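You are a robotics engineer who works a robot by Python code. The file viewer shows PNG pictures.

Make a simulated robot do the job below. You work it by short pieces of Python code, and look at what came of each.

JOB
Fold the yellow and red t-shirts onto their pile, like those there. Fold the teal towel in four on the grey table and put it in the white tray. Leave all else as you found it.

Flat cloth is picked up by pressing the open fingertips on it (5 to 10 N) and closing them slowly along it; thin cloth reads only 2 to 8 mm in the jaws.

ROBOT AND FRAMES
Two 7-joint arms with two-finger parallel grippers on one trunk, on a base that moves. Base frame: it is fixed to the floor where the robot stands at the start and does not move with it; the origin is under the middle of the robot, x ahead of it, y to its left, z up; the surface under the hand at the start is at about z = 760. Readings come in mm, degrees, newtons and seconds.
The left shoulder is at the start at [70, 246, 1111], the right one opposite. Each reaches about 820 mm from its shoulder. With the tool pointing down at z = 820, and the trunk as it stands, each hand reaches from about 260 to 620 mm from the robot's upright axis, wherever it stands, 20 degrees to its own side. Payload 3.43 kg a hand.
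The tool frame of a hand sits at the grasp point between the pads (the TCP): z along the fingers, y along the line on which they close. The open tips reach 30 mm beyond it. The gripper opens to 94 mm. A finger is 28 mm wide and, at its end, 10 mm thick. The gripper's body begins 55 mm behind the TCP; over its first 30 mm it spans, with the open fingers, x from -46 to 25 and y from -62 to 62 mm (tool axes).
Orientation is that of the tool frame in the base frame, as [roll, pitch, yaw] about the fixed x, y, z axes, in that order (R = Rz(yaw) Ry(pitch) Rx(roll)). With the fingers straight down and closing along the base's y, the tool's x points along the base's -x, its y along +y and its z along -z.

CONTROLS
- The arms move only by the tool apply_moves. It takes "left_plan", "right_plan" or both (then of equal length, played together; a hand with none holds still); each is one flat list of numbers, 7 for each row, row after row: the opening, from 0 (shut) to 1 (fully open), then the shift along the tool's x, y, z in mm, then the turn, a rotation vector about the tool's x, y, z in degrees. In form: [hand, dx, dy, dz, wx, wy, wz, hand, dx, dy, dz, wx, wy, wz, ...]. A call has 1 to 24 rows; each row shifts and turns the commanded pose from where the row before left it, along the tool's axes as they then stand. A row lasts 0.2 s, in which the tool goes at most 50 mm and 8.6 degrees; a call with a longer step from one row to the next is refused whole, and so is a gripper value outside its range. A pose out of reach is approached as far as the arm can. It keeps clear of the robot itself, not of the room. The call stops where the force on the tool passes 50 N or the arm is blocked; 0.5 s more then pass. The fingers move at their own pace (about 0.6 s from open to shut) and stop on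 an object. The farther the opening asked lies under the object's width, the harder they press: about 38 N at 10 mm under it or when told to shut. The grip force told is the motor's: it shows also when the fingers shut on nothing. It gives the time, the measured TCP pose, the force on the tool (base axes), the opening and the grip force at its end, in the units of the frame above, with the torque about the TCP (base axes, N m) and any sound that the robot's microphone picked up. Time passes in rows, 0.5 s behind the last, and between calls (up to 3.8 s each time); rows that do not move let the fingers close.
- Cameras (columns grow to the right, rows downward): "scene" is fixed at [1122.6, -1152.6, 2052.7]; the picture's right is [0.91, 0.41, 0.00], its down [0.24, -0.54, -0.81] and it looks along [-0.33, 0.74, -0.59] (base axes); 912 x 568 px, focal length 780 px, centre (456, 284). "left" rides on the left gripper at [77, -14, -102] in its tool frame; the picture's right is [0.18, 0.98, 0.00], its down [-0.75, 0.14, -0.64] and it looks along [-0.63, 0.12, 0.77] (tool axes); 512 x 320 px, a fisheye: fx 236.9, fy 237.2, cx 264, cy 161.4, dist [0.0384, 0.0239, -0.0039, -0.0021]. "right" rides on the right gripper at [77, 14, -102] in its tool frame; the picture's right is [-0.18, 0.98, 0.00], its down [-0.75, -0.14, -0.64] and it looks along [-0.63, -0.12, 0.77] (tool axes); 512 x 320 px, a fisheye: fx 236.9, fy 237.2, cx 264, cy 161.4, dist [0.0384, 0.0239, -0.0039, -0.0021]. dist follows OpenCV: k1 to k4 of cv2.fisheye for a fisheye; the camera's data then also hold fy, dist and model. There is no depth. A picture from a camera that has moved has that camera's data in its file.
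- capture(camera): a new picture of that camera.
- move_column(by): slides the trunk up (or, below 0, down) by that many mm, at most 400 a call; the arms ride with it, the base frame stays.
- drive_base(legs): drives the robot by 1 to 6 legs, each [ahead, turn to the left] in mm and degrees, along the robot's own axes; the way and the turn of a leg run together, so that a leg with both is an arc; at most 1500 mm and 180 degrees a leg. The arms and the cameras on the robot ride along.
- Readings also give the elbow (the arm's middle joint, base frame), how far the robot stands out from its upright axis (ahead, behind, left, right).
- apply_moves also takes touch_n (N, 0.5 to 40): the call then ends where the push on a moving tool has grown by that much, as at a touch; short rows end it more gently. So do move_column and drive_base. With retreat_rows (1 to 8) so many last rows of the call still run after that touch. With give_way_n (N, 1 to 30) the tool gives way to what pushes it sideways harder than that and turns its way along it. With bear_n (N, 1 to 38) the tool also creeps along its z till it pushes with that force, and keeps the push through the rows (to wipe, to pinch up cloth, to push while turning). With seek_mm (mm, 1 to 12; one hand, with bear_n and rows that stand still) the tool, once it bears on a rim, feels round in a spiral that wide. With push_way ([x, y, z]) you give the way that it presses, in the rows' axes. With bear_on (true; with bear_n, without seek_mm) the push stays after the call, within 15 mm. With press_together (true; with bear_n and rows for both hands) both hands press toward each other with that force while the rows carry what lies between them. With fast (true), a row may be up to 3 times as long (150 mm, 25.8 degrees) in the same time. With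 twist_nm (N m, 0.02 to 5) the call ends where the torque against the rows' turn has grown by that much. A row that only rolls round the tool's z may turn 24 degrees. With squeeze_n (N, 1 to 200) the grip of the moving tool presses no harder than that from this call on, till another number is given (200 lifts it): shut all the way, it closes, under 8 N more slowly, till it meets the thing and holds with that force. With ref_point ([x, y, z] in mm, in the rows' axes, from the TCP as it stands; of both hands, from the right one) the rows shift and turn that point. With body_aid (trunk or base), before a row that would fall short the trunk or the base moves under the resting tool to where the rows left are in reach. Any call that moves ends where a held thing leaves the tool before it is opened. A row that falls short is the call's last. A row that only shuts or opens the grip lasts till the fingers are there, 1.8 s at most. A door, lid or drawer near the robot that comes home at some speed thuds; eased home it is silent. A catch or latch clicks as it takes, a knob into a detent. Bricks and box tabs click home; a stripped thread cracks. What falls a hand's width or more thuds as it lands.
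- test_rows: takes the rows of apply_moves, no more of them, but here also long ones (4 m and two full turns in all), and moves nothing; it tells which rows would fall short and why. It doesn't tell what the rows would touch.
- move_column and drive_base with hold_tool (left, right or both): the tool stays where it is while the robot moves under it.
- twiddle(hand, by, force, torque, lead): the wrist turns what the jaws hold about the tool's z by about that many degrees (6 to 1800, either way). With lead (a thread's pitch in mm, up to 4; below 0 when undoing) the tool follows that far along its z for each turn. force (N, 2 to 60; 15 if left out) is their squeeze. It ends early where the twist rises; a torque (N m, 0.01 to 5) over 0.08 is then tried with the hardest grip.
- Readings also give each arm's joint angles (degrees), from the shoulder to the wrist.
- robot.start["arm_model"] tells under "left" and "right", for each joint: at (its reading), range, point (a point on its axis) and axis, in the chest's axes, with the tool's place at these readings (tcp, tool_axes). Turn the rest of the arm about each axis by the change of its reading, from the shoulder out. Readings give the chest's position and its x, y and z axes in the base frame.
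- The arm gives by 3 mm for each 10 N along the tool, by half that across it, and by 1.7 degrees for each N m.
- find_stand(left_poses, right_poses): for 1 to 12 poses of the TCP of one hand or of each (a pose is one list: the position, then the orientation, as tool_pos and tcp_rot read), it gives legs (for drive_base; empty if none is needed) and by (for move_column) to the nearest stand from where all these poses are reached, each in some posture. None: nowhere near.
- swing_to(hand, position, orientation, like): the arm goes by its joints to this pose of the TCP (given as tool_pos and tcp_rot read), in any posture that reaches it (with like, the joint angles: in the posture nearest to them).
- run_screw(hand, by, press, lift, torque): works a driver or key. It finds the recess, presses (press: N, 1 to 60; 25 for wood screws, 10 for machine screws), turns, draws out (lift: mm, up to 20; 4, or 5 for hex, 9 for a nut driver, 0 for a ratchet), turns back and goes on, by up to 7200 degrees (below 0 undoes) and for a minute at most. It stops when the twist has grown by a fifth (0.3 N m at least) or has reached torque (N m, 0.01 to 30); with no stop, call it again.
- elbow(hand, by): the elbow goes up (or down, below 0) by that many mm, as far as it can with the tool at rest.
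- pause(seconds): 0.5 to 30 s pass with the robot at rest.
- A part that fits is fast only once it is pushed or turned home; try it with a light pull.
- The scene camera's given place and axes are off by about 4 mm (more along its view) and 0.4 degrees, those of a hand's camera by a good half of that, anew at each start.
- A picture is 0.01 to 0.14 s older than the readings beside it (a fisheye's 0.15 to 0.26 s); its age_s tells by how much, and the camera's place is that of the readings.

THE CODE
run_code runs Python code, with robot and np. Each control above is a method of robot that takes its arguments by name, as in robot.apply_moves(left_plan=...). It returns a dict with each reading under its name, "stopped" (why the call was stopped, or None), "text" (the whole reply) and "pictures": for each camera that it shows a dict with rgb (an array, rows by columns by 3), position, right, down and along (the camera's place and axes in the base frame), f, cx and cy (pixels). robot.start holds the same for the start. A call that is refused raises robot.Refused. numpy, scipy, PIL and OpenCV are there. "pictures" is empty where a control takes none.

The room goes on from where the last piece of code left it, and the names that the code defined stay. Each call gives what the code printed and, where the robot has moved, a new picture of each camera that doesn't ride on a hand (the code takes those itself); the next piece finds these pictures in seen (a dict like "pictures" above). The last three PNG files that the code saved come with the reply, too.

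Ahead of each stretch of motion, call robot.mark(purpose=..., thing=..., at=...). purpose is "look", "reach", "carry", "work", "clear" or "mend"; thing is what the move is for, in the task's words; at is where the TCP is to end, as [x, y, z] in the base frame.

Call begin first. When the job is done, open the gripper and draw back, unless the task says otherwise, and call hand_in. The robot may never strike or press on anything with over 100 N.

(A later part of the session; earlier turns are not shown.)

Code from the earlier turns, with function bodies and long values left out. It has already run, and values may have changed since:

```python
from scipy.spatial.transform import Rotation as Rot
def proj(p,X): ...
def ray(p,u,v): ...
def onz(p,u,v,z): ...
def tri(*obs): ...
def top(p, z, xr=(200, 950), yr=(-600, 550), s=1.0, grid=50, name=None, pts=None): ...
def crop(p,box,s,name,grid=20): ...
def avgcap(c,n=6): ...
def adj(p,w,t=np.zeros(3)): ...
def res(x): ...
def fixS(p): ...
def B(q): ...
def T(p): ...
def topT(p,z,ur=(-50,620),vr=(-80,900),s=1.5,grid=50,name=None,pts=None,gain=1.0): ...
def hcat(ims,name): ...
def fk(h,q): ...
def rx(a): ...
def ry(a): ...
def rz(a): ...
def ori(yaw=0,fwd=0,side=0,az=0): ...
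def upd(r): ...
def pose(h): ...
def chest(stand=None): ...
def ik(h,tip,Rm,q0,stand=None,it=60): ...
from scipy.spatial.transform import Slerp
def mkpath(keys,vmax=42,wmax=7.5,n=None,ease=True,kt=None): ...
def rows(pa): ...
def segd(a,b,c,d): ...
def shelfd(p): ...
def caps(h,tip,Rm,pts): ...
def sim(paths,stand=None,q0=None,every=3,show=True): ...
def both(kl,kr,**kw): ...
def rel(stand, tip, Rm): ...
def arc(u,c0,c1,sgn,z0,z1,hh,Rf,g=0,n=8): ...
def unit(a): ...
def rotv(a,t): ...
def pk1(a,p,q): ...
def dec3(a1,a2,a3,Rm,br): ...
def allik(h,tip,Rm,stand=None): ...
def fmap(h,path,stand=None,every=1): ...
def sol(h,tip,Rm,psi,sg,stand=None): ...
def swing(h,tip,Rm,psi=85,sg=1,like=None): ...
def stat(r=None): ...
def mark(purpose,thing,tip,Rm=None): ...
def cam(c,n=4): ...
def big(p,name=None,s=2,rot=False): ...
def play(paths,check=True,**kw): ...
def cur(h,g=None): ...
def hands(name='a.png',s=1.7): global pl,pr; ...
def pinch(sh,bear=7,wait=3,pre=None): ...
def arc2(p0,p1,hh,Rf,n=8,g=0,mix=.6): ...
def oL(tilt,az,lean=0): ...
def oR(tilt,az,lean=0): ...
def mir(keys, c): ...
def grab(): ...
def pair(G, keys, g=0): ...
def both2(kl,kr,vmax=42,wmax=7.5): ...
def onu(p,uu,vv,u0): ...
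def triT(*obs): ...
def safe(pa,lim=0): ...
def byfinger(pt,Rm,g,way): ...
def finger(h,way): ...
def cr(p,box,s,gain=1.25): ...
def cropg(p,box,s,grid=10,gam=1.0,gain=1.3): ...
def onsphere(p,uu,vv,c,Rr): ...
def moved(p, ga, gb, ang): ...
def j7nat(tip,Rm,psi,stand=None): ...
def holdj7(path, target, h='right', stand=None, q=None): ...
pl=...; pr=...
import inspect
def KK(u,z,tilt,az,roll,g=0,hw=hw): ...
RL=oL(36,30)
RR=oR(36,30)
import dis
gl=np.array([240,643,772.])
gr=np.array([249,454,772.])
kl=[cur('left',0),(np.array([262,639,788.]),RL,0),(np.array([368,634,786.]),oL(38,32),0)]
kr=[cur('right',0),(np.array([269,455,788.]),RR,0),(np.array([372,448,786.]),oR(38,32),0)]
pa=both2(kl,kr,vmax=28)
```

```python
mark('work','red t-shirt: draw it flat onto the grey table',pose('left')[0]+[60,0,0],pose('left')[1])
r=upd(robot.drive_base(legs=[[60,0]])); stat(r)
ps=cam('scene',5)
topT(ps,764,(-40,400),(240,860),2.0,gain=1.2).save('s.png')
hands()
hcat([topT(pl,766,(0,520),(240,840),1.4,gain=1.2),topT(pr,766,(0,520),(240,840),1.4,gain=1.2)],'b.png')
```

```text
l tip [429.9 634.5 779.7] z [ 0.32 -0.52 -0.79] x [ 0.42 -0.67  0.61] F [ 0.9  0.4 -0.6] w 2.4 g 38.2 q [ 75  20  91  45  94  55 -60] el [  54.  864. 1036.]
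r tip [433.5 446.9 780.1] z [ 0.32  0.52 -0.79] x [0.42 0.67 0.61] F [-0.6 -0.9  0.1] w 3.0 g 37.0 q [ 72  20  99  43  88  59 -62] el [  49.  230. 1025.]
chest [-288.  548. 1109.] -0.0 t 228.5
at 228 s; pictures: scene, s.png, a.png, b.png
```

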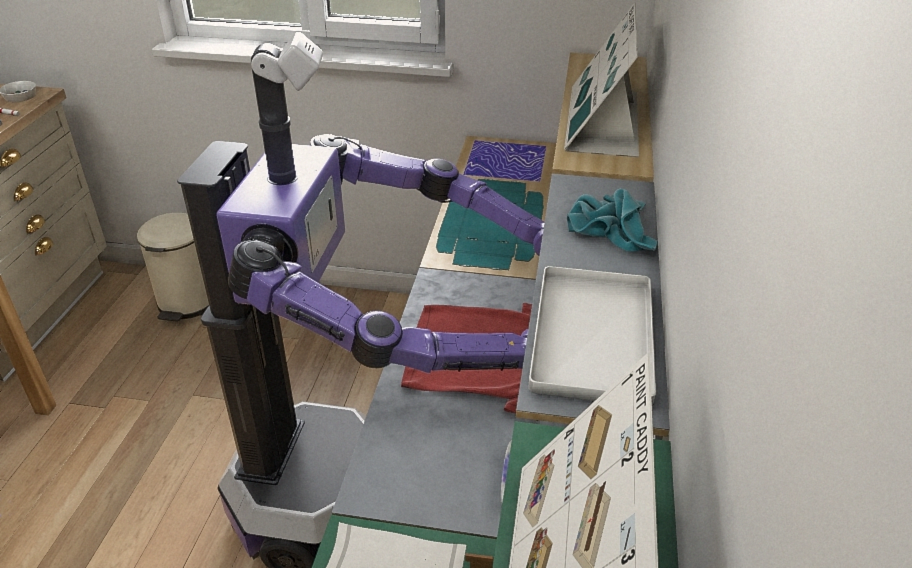

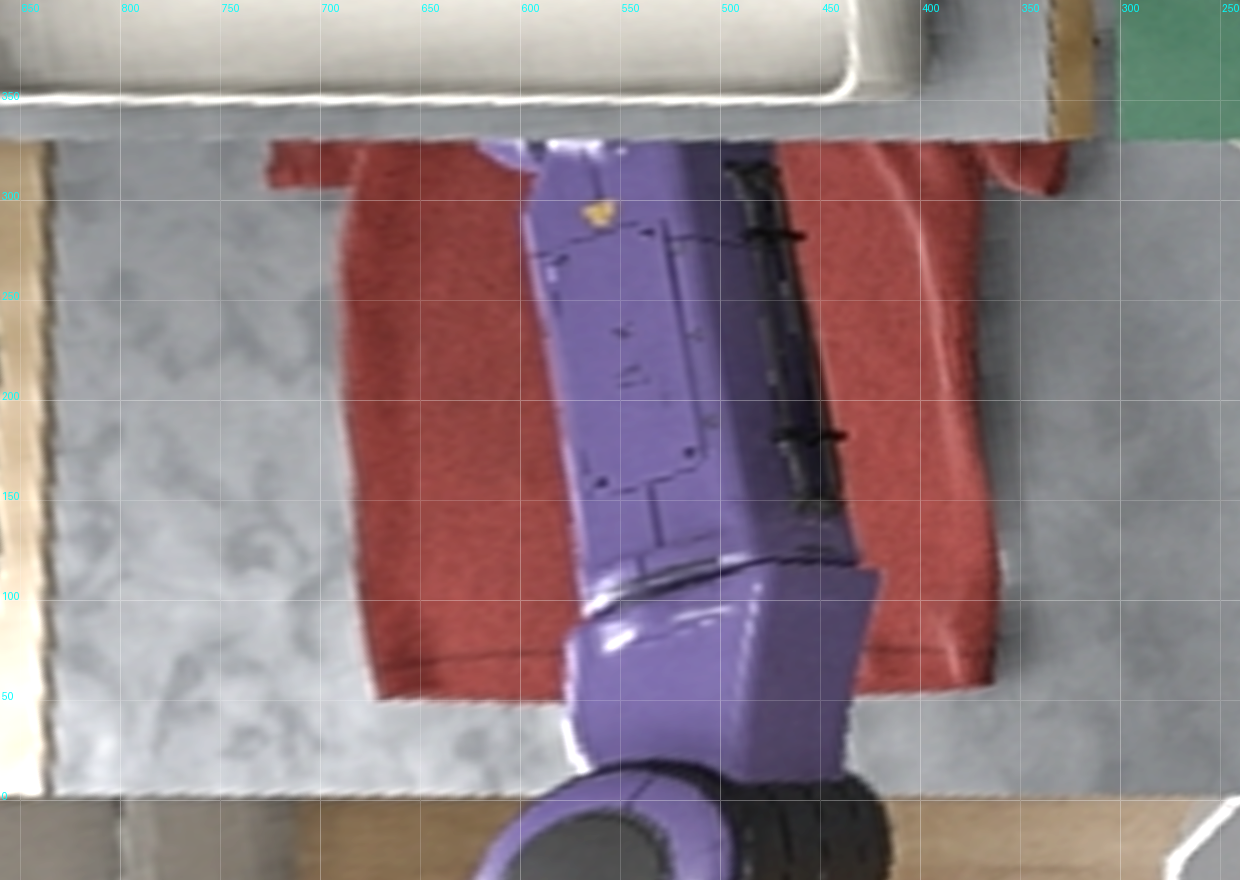

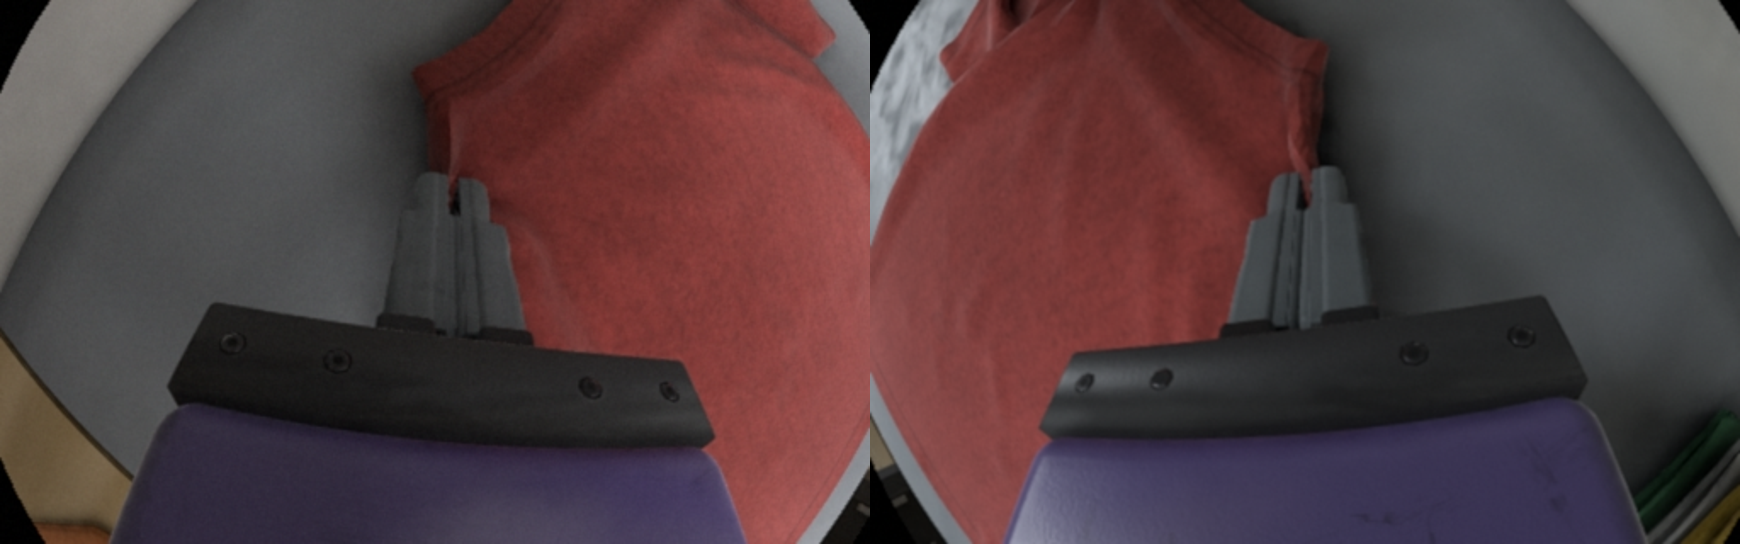

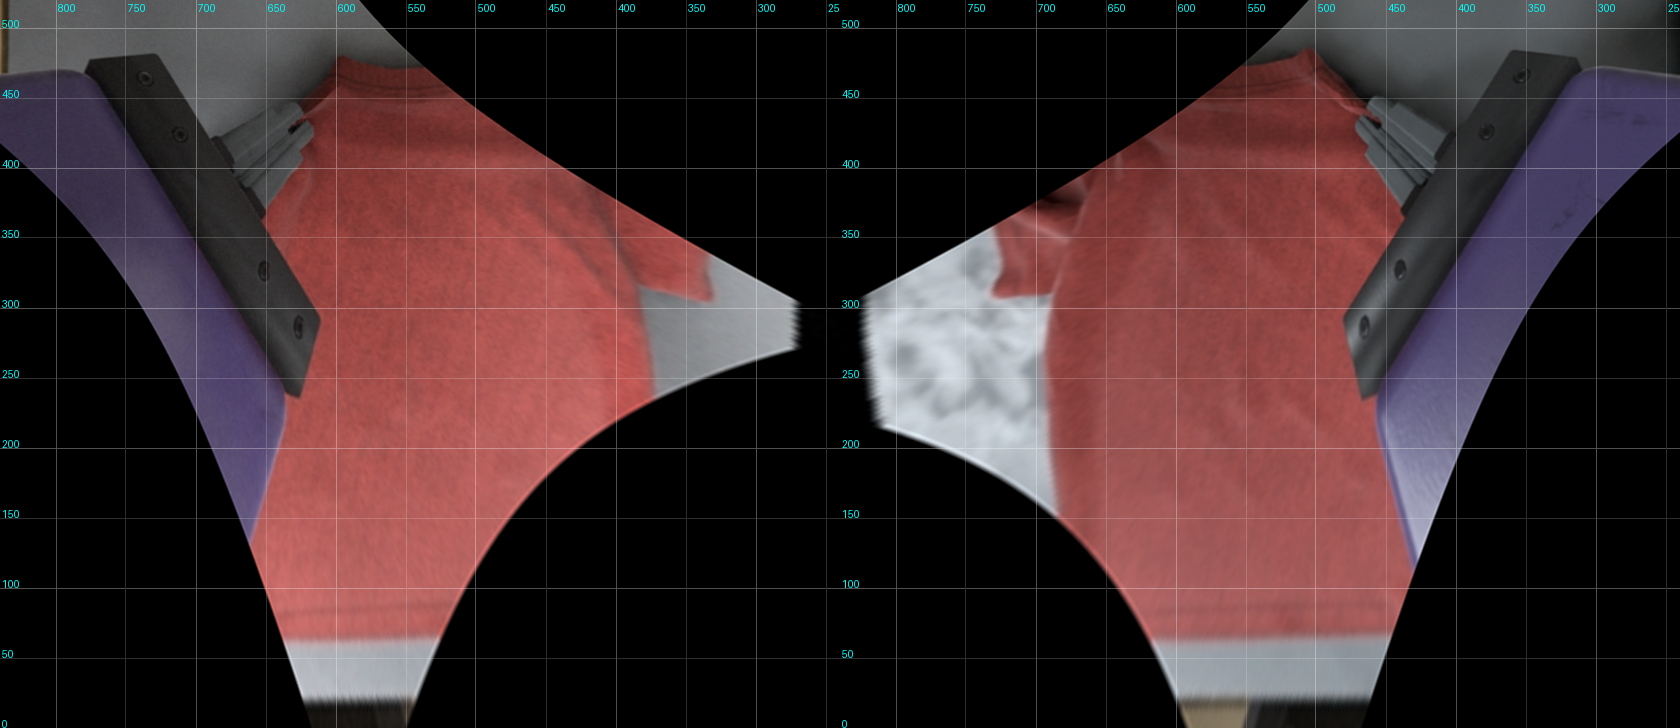

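```python
names=[k for k in list(globals()) if not k.startswith('_')]
print(names)
print(np.round(ori(180,25),2)); print(np.round(ori(0,0),2)); print(np.round(ori(180,25,20),2)); print(np.round(ori(180,25,0,20),2))
a=arc2(np.array([350,780,770.]),np.array([350,450,780.]),110,lambda s:ori(180,25))
for k in a: print(np.round(k[0]),k[2])
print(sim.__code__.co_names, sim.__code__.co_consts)
```

```text
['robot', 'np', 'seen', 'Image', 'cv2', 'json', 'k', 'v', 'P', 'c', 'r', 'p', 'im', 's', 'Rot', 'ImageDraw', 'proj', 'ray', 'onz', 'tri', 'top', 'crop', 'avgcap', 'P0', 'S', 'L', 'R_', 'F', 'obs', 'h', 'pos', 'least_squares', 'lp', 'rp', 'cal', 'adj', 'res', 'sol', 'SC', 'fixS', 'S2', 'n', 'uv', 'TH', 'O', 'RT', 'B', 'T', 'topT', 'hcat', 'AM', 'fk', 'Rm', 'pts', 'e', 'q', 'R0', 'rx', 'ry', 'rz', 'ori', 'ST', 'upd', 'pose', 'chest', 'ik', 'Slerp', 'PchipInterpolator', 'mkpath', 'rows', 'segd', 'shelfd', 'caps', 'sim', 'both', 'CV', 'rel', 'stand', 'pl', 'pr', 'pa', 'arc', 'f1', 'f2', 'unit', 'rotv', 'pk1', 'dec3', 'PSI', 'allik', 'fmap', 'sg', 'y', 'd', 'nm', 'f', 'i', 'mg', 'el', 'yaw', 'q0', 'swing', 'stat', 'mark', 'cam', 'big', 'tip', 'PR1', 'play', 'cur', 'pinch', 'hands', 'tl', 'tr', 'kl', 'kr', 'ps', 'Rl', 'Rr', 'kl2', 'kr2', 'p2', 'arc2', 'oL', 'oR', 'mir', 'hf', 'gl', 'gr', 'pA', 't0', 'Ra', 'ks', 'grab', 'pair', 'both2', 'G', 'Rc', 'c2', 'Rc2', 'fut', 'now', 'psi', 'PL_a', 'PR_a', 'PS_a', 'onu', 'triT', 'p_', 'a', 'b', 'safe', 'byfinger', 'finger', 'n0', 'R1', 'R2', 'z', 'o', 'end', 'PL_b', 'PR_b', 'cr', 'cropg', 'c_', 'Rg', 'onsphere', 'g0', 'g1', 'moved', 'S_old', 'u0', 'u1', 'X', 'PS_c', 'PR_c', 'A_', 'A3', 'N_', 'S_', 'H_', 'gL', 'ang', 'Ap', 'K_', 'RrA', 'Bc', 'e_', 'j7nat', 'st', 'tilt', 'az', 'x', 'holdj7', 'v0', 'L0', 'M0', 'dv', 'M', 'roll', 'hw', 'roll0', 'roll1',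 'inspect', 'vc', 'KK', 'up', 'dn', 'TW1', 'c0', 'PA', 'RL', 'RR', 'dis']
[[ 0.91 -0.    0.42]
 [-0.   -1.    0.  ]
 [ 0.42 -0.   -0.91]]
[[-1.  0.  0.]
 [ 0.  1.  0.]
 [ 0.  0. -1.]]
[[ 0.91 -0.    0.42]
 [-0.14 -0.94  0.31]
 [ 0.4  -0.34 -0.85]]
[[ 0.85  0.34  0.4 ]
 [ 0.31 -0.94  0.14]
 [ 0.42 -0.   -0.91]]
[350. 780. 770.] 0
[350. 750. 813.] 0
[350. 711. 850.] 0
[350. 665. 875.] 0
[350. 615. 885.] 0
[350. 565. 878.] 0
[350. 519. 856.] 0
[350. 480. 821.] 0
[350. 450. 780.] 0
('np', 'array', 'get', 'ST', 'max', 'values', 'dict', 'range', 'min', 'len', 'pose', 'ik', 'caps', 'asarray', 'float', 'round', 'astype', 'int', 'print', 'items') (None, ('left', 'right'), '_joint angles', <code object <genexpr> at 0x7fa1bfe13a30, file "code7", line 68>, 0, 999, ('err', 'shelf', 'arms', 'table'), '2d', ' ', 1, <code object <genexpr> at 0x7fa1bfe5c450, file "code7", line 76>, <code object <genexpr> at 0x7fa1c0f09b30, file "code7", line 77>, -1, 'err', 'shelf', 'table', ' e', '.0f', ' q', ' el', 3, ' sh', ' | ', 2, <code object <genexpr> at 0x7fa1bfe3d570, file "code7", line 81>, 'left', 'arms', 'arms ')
at 228 s; pictures: none, as the robot has not moved
```

```python
for nm_ in ('f1','f2'):
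    o_=globals()[nm_]
    try:
        for h in o_: print(nm_,h,np.round(o_[h][0][0]),np.round(o_[h][-1][0]),np.round(o_[h][0][1][:,2],2),np.round(o_[h][0][1][:,0],2))
    except Exception as e: print(nm_,type(o_),str(o_)[:300])
cc=522
def foldtest(s,far,Rf0,Rf1,Rn0,Rn1,show=False):
    near='right' if far=='left' else 'left'
    kf=arc2(np.array([340,cc+s*235,770.]),np.array([340,cc-s*65,782.]),105,lambda t:Slerp([0,1],Rot.from_matrix([Rf0,Rf1]))(t).as_matrix())
    kn=arc2(np.array([72,cc+s*148,768.]),np.array([72,cc+s*22,775.]),55,lambda t:Slerp([0,1],Rot.from_matrix([Rn0,Rn1]))(t).as_matrix())
    pre={far:[cur(far,0),(np.array([340,cc+(150 if far=='left' else -150),850.]),(oL(30,70) if far=='left' else oR(30,70)),0),kf[0]],
         near:[cur(near,0),(np.array([200,cc+(150 if near=='left' else -150),850.]),(oL(20,-10) if near=='left' else oR(20,-10)),0),kn[0]]}
    p0=both2(pre['left'],pre['right'])
    q0={}
    res=sim(p0,show=False)
    p1=both2(*( (kf,kn) if far=='left' else (kn,kf)))
    return p0,p1,res
p0,p1,res=foldtest(1,'left',ori(180,25),ori(180,25),ori(0,0),ori(0,0))
print(res)
```

```text
f1 left [345. 756. 767.] [345. 532. 785.] [ 0.42  0.   -0.91] [-0.91  0.   -0.42]
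f1 right [ 76. 710. 765.] [ 76. 580. 785.] [ 0.  0. -1.] [-0.  1.  0.]
f2 left [ 76. 406. 765.] [ 76. 536. 785.] [ 0.  0. -1.] [-0. -1. -0.]
f2 right [345. 360. 767.] [345. 582. 785.] [ 0.42  0.   -0.91] [-0.91  0.   -0.42]
{'err': 0, 'shelf': 19, 'arms': 52, 'table': 54}
{'left': array([87.30282576, 42.3547598 , 71.18513483, 89.28582131, 48.23422865,
       63.35526931, 41.47769835]), 'right': array([  85.95572848,   -3.5075015 ,   74.02743019,   89.89238621,
         59.80369873,   88.46071328, -111.4446833 ])}
at 228 s; pictures: none, as the robot has not moved
```

```python
def cat(*ps): return {h:sum([list(p[h]) for p in ps],[]) for h in ps[0]}
import io,contextlib
def quiet(pa,**kw):
    b=io.StringIO()
    with contextlib.redirect_stdout(b): q=sim(pa,show=False,**kw)
    return b.getvalue().strip(),q
for Rf0,Rf1,Rn0,Rn1,nm_ in [(ori(180,25),ori(180,25),ori(0,0),ori(0,0),'a'),(ori(180,25),ori(180,25),ori(0,12),ori(0,12),'b'),(ori(180,25),ori(180,25),ori(-180,10),ori(-180,10),'c'),(ori(180,20),ori(180,20,-10),ori(0,12),ori(0,12,10),'d')]:
    p0,p1,res=foldtest(1,'left',Rf0,Rf1,Rn0,Rn1)
    t,q=quiet(p1,q0=res); print(nm_,t,{h:np.round(res[h]) for h in res},{h:np.round(q[h]) for h in q})
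```

```text
{'err': 0, 'shelf': 19, 'arms': 52, 'table': 54}
a {'err': 0, 'shelf': 17, 'arms': -22, 'table': 56} {'left': array([87., 42., 71., 89., 48., 63., 41.]), 'right': array([  86.,   -4.,   74.,   90.,   60.,   88., -111.])} {'left': array([84., -8., 74., 52., 49., 75., 48.]), 'right': array([  90.,   21.,   71.,  113.,   57.,   86., -112.])}
{'err': 0, 'shelf': 20, 'arms': 92, 'table': 54}
b {'err': 0, 'shelf': 17, 'arms': 17, 'table': 56} {'left': array([87., 42., 71., 89., 48., 63., 41.]), 'right': array([  88.,   -5.,   71.,   97.,   48.,   89., -100.])} {'left': array([84., -8., 74., 52., 49., 75., 48.]), 'right': array([ 93.,  19.,  67., 120.,  43.,  86., -99.])}
{'err': 0, 'shelf': 21, 'arms': 73, 'table': 54}
c {'err': 0, 'shelf': 17, 'arms': 10, 'table': 56} {'left': array([87., 42., 71., 89., 48., 63., 41.]), 'right': array([ 72.,  -1.,  84.,  96.,  28., 106.,  66.])} {'left': array([84., -8., 74., 52., 49., 75., 48.]), 'right': array([ 74.,  24.,  83., 119.,  27., 105.,  64.])}
{'err': 0, 'shelf': 20, 'arms': 100, 'table': 54}
d {'err': 0, 'shelf': 11, 'arms': 63, 'table': 59} {'left': array([88., 40., 71., 85., 55., 67., 35.]), 'right': array([  88.,   -5.,   71.,   97.,   48.,   89., -100.])} {'left': array([82., -2., 79., 55., 57., 68., 46.]), 'right': array([ 89.,  28.,  69., 125.,  39.,  78., -96.])}
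at 228 s; pictures: none, as the robot has not moved
```

```python
tl,Rl=pose('left'); tr,Rr=pose('right')
el_=np.array([439,612,773.]); er_=np.array([440,422,773.])
pa=both2([cur('left',0),((tl+el_)/2+[0,0,5],Rl,0),(el_,Rl,0)],[cur('right',0),((tr+er_)/2+[0,0,5],Rr,0),(er_,Rr,0)],vmax=12)
n1=len(pa['left'])
Rf=ori(180,25)
hov=np.array([335,722,835.])
p2=mkpath([(el_,Rl,30),(el_+[-8,14,26],Rl,34),(hov,Rf,42)])
PL=list(pa['left'])+[(el_,Rl,18),(el_,Rl,30)]+list(p2)
PR=list(pa['right'])+[(er_,Rr,0)]*(len(PL)-n1)
pa={'left':PL,'right':PR}
print(len(PL),safe(pa))
mark('work','red t-shirt: square the shoulders',el_,Rl)
r=play({h:pa[h][:n1] for h in pa})
mark('reach','red t-shirt: left cuff',hov,Rf)
r=play({'left':PL[n1:]})
hands()
hcat([topT(pl,766,(200,520),(540,840),2.6,gain=1.2),topT(pr,766,(200,520),(540,840),2.6,gain=1.2)],'b.png')
```

```text
{'err': 0, 'shelf': 12, 'arms': 170, 'table': 47}
17 True
l tip [438.4 612.  774.8] z [ 0.32 -0.52 -0.79] x [ 0.42 -0.67  0.61] F [ 0.6 -0.1  0.1] w 2.4 g 37.6 q [ 74  13  91  36  95  56 -62] el [  60.  830. 1032.]
r tip [438.5 422.3 774.3] z [ 0.32  0.52 -0.79] x [0.42 0.67 0.61] F [-1.3  0.3  0.4] w 3.0 g 38.3 q [ 71  20 100  38  90  60 -69] el [  50.  231. 1023.]
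chest [-289.  548. 1109.] -0.0 t 229.7
l tip [334.2 722.1 835.9] z [ 0.43  0.   -0.9 ] x [0.9  0.   0.43] F [ 0.8 -0.6 -0.2] w 41.4 g 0.1 q [96 40 70 94 51 71 42] el [  20.  959. 1125.]
r tip [438.6 422.  774. ] z [ 0.32  0.52 -0.79] x [0.42 0.67 0.61] F [-1.6 -0.4  0.4] w 3.0 g 38.1 q [ 71  20 100  39  90  60 -69] el [  50.  231. 1023.]
chest [-289.  548. 1109.] -0.0 t 237.6
at 238 s; pictures: scene, a.png, b.png
```

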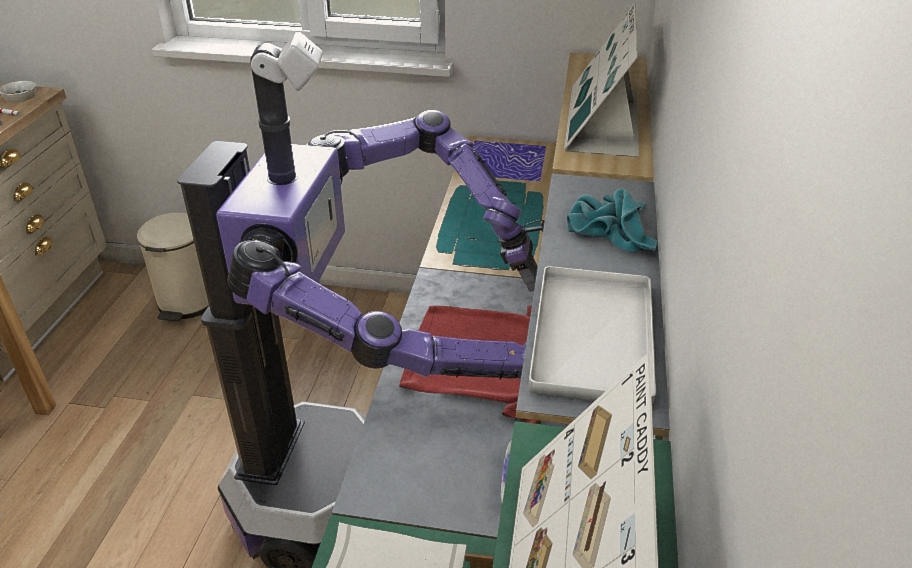

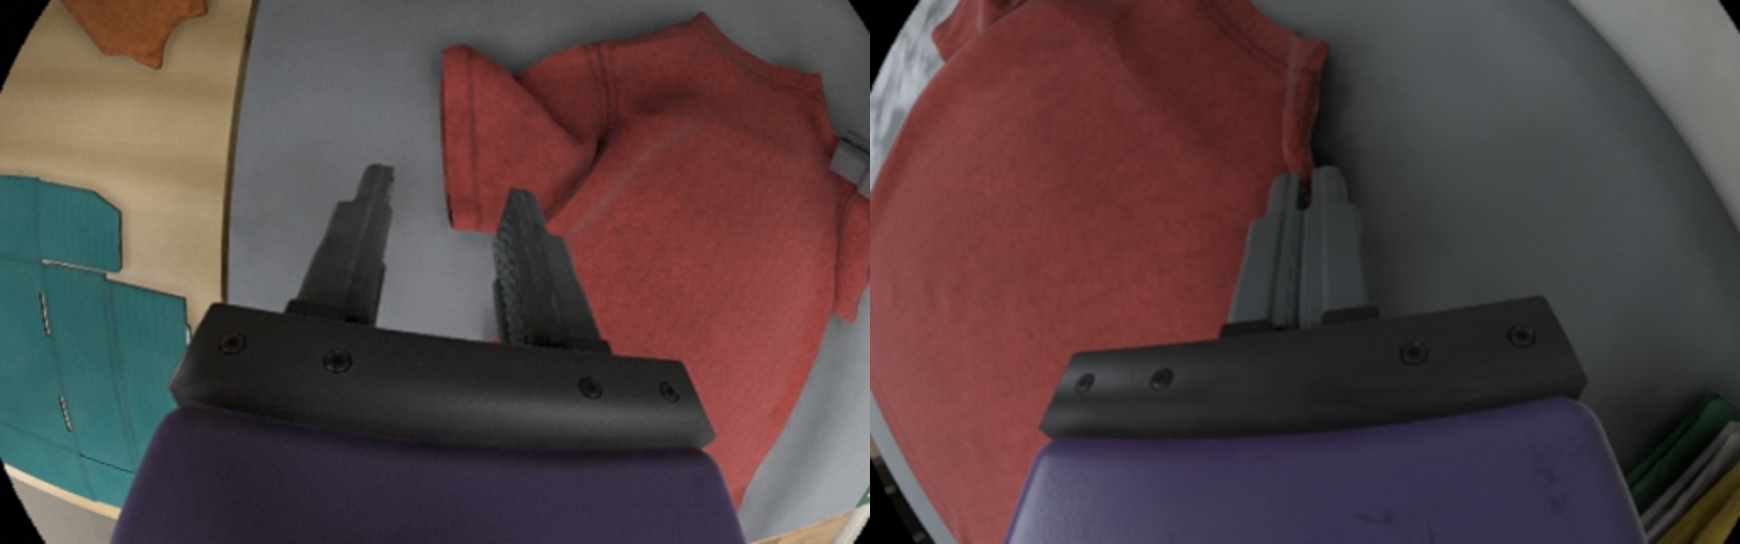

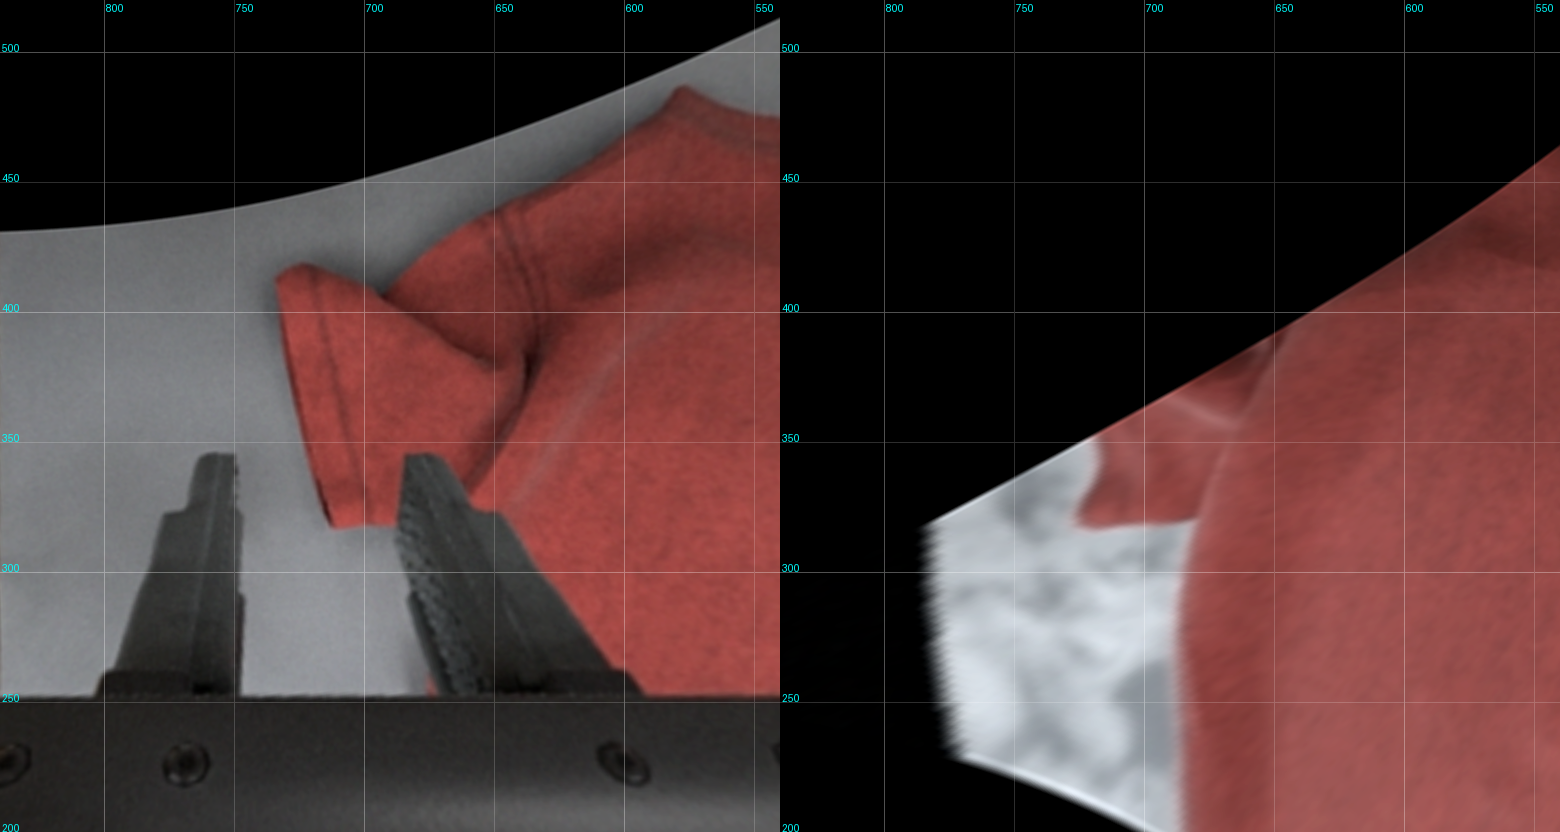

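```python
Rf=ori(180,25,0,-10)
print(np.round(Rf,2))
yv=Rf[:,1]*np.sign(Rf[1,1])   # toward +v
g=35
inner=np.array([363,695,772.]); tipc=inner+yv*g/2
pa={'left':mkpath([cur('left',41),(tipc-Rf[:,2]*22,Rf,g),(tipc,Rf,g)],vmax=25)}
print(len(pa['left']),safe(pa))
mark('reach','red t-shirt: left cuff',tipc,Rf)
r=play(pa)
r=pinch({'left':-yv*(g-4)/2},bear=7,wait=3)
hands()
```

```text
[[ 0.89 -0.17  0.42]
 [-0.16 -0.98 -0.07]
 [ 0.42 -0.   -0.91]]
{'err': 0, 'shelf': 43, 'arms': 243, 'table': 48}
4 True
l tip [365.9 711.9 772.1] z [ 0.41 -0.08 -0.91] x [ 0.89 -0.16  0.42] F [ 0.1 -0.7  0.3] w 35.4 g 0.1 q [87 34 71 80 57 59 30] el [  36.  934. 1088.]
r tip [438.7 421.9 773.9] z [ 0.32  0.52 -0.79] x [0.42 0.67 0.61] F [-1.3 -0.1 -0.1] w 3.0 g 37.5 q [ 71  20 100  38  90  60 -69] el [  50.  231. 1023.]
chest [-289.  548. 1109.] -0.0 t 239.0
l tip [367.4 696.5 767.1] z [ 0.42 -0.07 -0.9 ] x [ 0.89 -0.16  0.43] F [0.5 1.9 7.5] w 2.4 g 38.0 q [87 32 71 79 56 59 32] el [  41.  921. 1084.]
r tip [438.2 422.1 774.3] z [ 0.32  0.52 -0.79] x [0.42 0.67 0.61] F [-1.9 -0.1 -0.1] w 3.0 g 38.2 q [ 71  20 100  38  90  60 -69] el [  50.  232. 1023.]
chest [-290.  548. 1109.] -0.0 t 241.2
at 241 s; pictures: scene, a.png
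```

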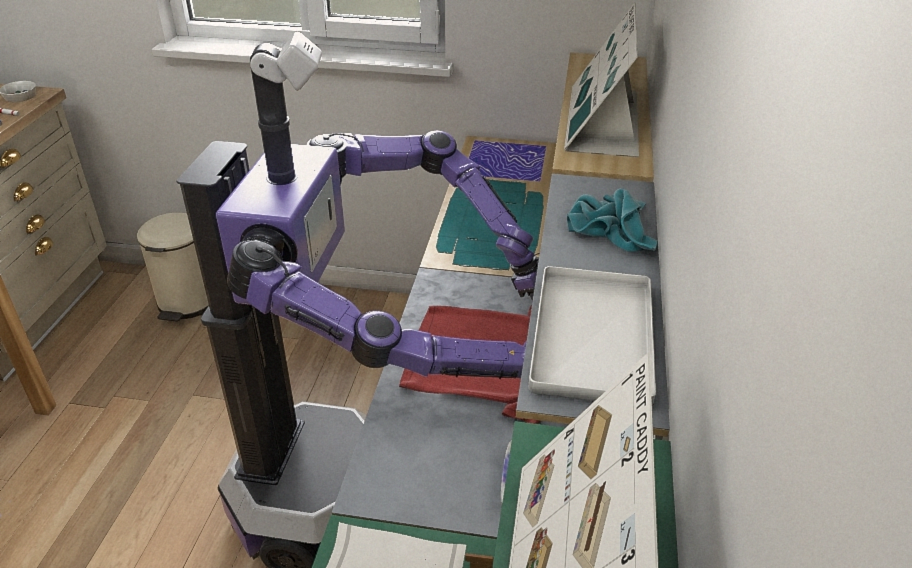

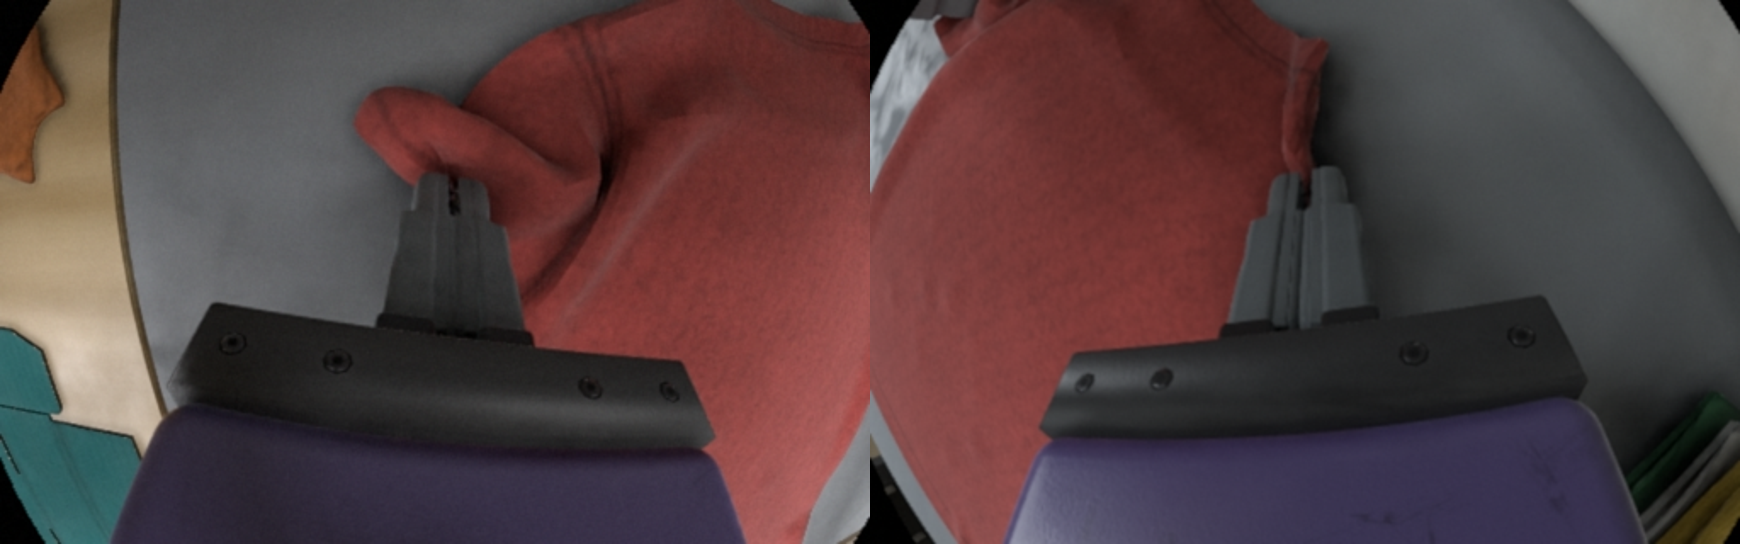

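```python
t0,R0_=pose('left')
Rf2=ori(180,25,0,4)
pa={'left':mkpath([cur('left',0),(t0+[-3,8,12],R0_,0),(np.array([346,742,782.]),Rf2,0)],vmax=18)}
print(len(pa['left']),safe(pa))
mark('work','red t-shirt: draw the left sleeve flat',pa['left'][-1][0],Rf2)
r=play(pa)
hands()
hcat([topT(pl,768,(200,520),(500,800),2.6,gain=1.2),topT(pr,768,(200,520),(500,800),2.6,gain=1.2)],'b.png')
```

```text
{'err': 0, 'shelf': 55, 'arms': 227, 'table': 48}
5 True
l tip [346.2 741.3 778.2] z [ 0.42  0.03 -0.91] x [0.91 0.06 0.42] F [ 1.2 -1.8  0. ] w 2.4 g 37.9 q [90 38 69 87 50 65 46] el [  27.  951. 1098.]
r tip [438.8 422.2 773.6] z [ 0.32  0.52 -0.79] x [0.42 0.67 0.61] F [-1.1  0.6 -0.2] w 3.0 g 38.1 q [ 71  20 100  38  90  60 -69] el [  50.  231. 1023.]
chest [-289.  548. 1109.] -0.1 t 242.7
at 247 s; pictures: scene, a.png, b.png
```

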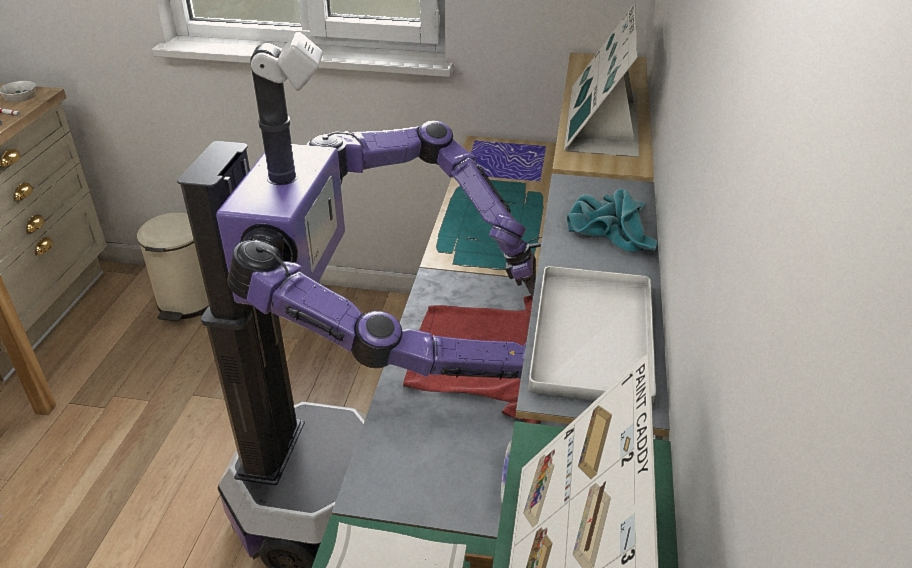

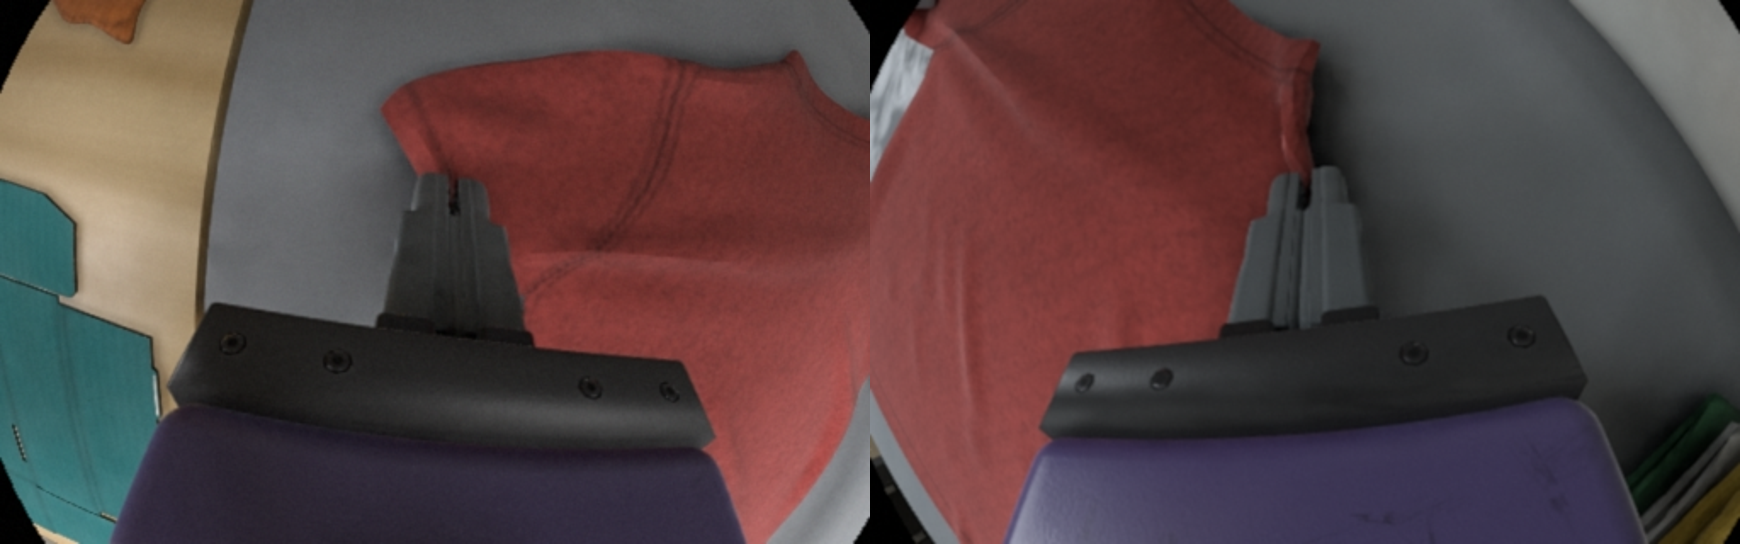

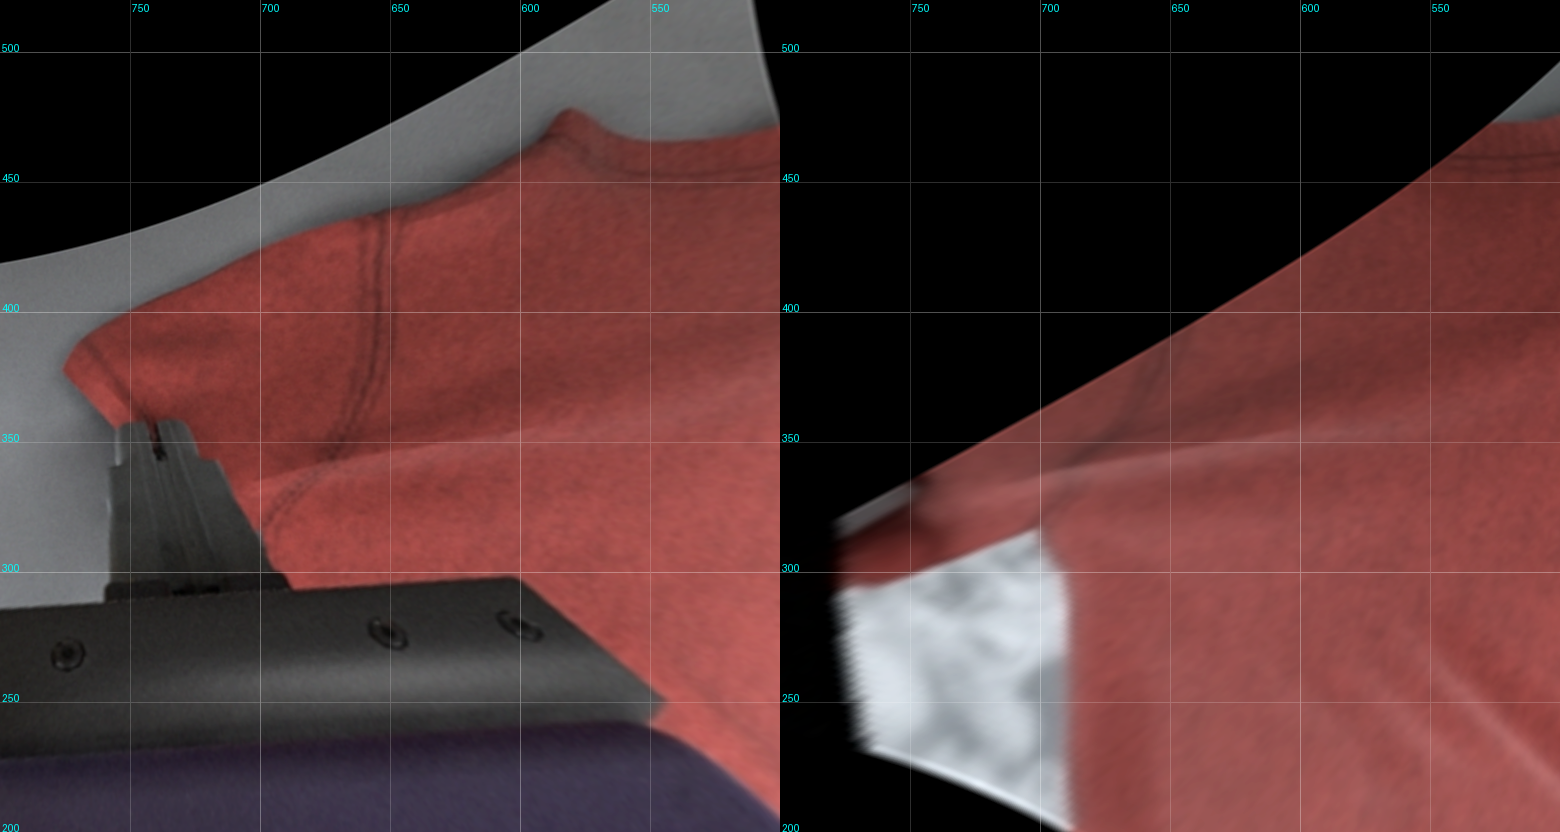

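```python
tr,Rr=pose('right')
Rn=ori(-180,15)
hov=np.array([72,660,815.])
p2=mkpath([(tr,Rr,30),(tr+[-10,-10,28],Rr,34),(np.array([250,520,850.]),ori(-180,22,14,25),34),(hov,Rn,34)])
pa={'right':[(tr,Rr,18),(tr,Rr,30)]+list(p2)}
print(len(pa['right']),safe(pa))
q=sim(pa,every=4)
tl,Rl=pose('left')
def lerpR(A,B_): 
    S__=Slerp([0,1],Rot.from_matrix([A,B_])); return lambda t:S__(min(max(t,0),1)).as_matrix()
kf=arc2(tl,np.array([345,497,782.]),100,lerpR(Rl,ori(180,21,-12)))
kn=arc2(np.array([78,648,768.]),np.array([78,563,776.]),42,lerpR(Rn,ori(-180,17,0)))
print(quiet(both2(kf,kn),q0=q))
```

```text
{'err': 0, 'shelf': 6, 'arms': 69, 'table': 48}
17 True
 0 r e0 q[ 71  19 100  38  90  60 -69] el[  50  232 1022] sh59 | arms 262
 4 r e0 q[ 74  28  98  53  87  61 -58] el[  40  190 1037] sh24 | arms 266
 8 r e0 q[82 39 90 95 64 66  9] el[  23  144 1073] sh50 | arms 155
12 r e0 q[ 87  24  83 110  44  85  54] el[  56  210 1091] sh145 | arms 91
16 r e0 q[ 87  -1  79 103  38 102  75] el[  69  334 1087] sh224 | arms 74
{'err': 0, 'shelf': 6, 'arms': 69, 'table': 48}
("{'err': 0, 'shelf': 15, 'arms': 68, 'table': 60}", {'left': array([83.05002246,  6.60102187, 77.80644154, 63.68000764, 57.80901705,
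       64.35904528, 48.80438239]), 'right': array([ 85.4083588 ,  16.93009846,  72.05408773, 118.67690585,
        30.77928418,  95.98734742,  78.63887224])})
at 247 s; pictures: none, as the robot has not moved
```

```python
p2=mkpath([(tr,Rr,30),(tr+[-14,-8,22],Rr,34),(np.array([260,500,822.]),ori(-180,26,18,28),34),(hov,Rn,34)])
pa={'right':[(tr,Rr,18),(tr,Rr,30)]+list(p2)}
print(len(pa['right']),safe(pa))
mark('reach','red t-shirt: left hem corner',hov,Rn)
r=play(pa)
hands()
ps=cam('scene',4)
hcat([topT(pr,765,(0,260),(520,760),3,gain=1.2),topT(ps,764,(0,340),(300,800),2.3,gain=1.2)],'b.png')
```

```text
{'err': 0, 'shelf': 25, 'arms': 73, 'table': 48}
16 True
l tip [346.2 741.4 778.1] z [ 0.42  0.03 -0.91] x [0.91 0.06 0.42] F [ 1.2 -0.7  0.1] w 2.4 g 37.9 q [90 38 69 87 50 65 46] el [  26.  950. 1098.]
r tip [ 72.4 659.7 814.9] z [ 0.26 -0.   -0.97] x [ 0.97 -0.    0.26] F [ 0.2 -0.  -0.1] w 34.2 g 0.0 q [ 85   0  80 103  36 103  74] el [  68.  333. 1081.]
chest [-289.  548. 1109.] -0.1 t 250.3
at 250 s; pictures: scene, a.png, b.png
```

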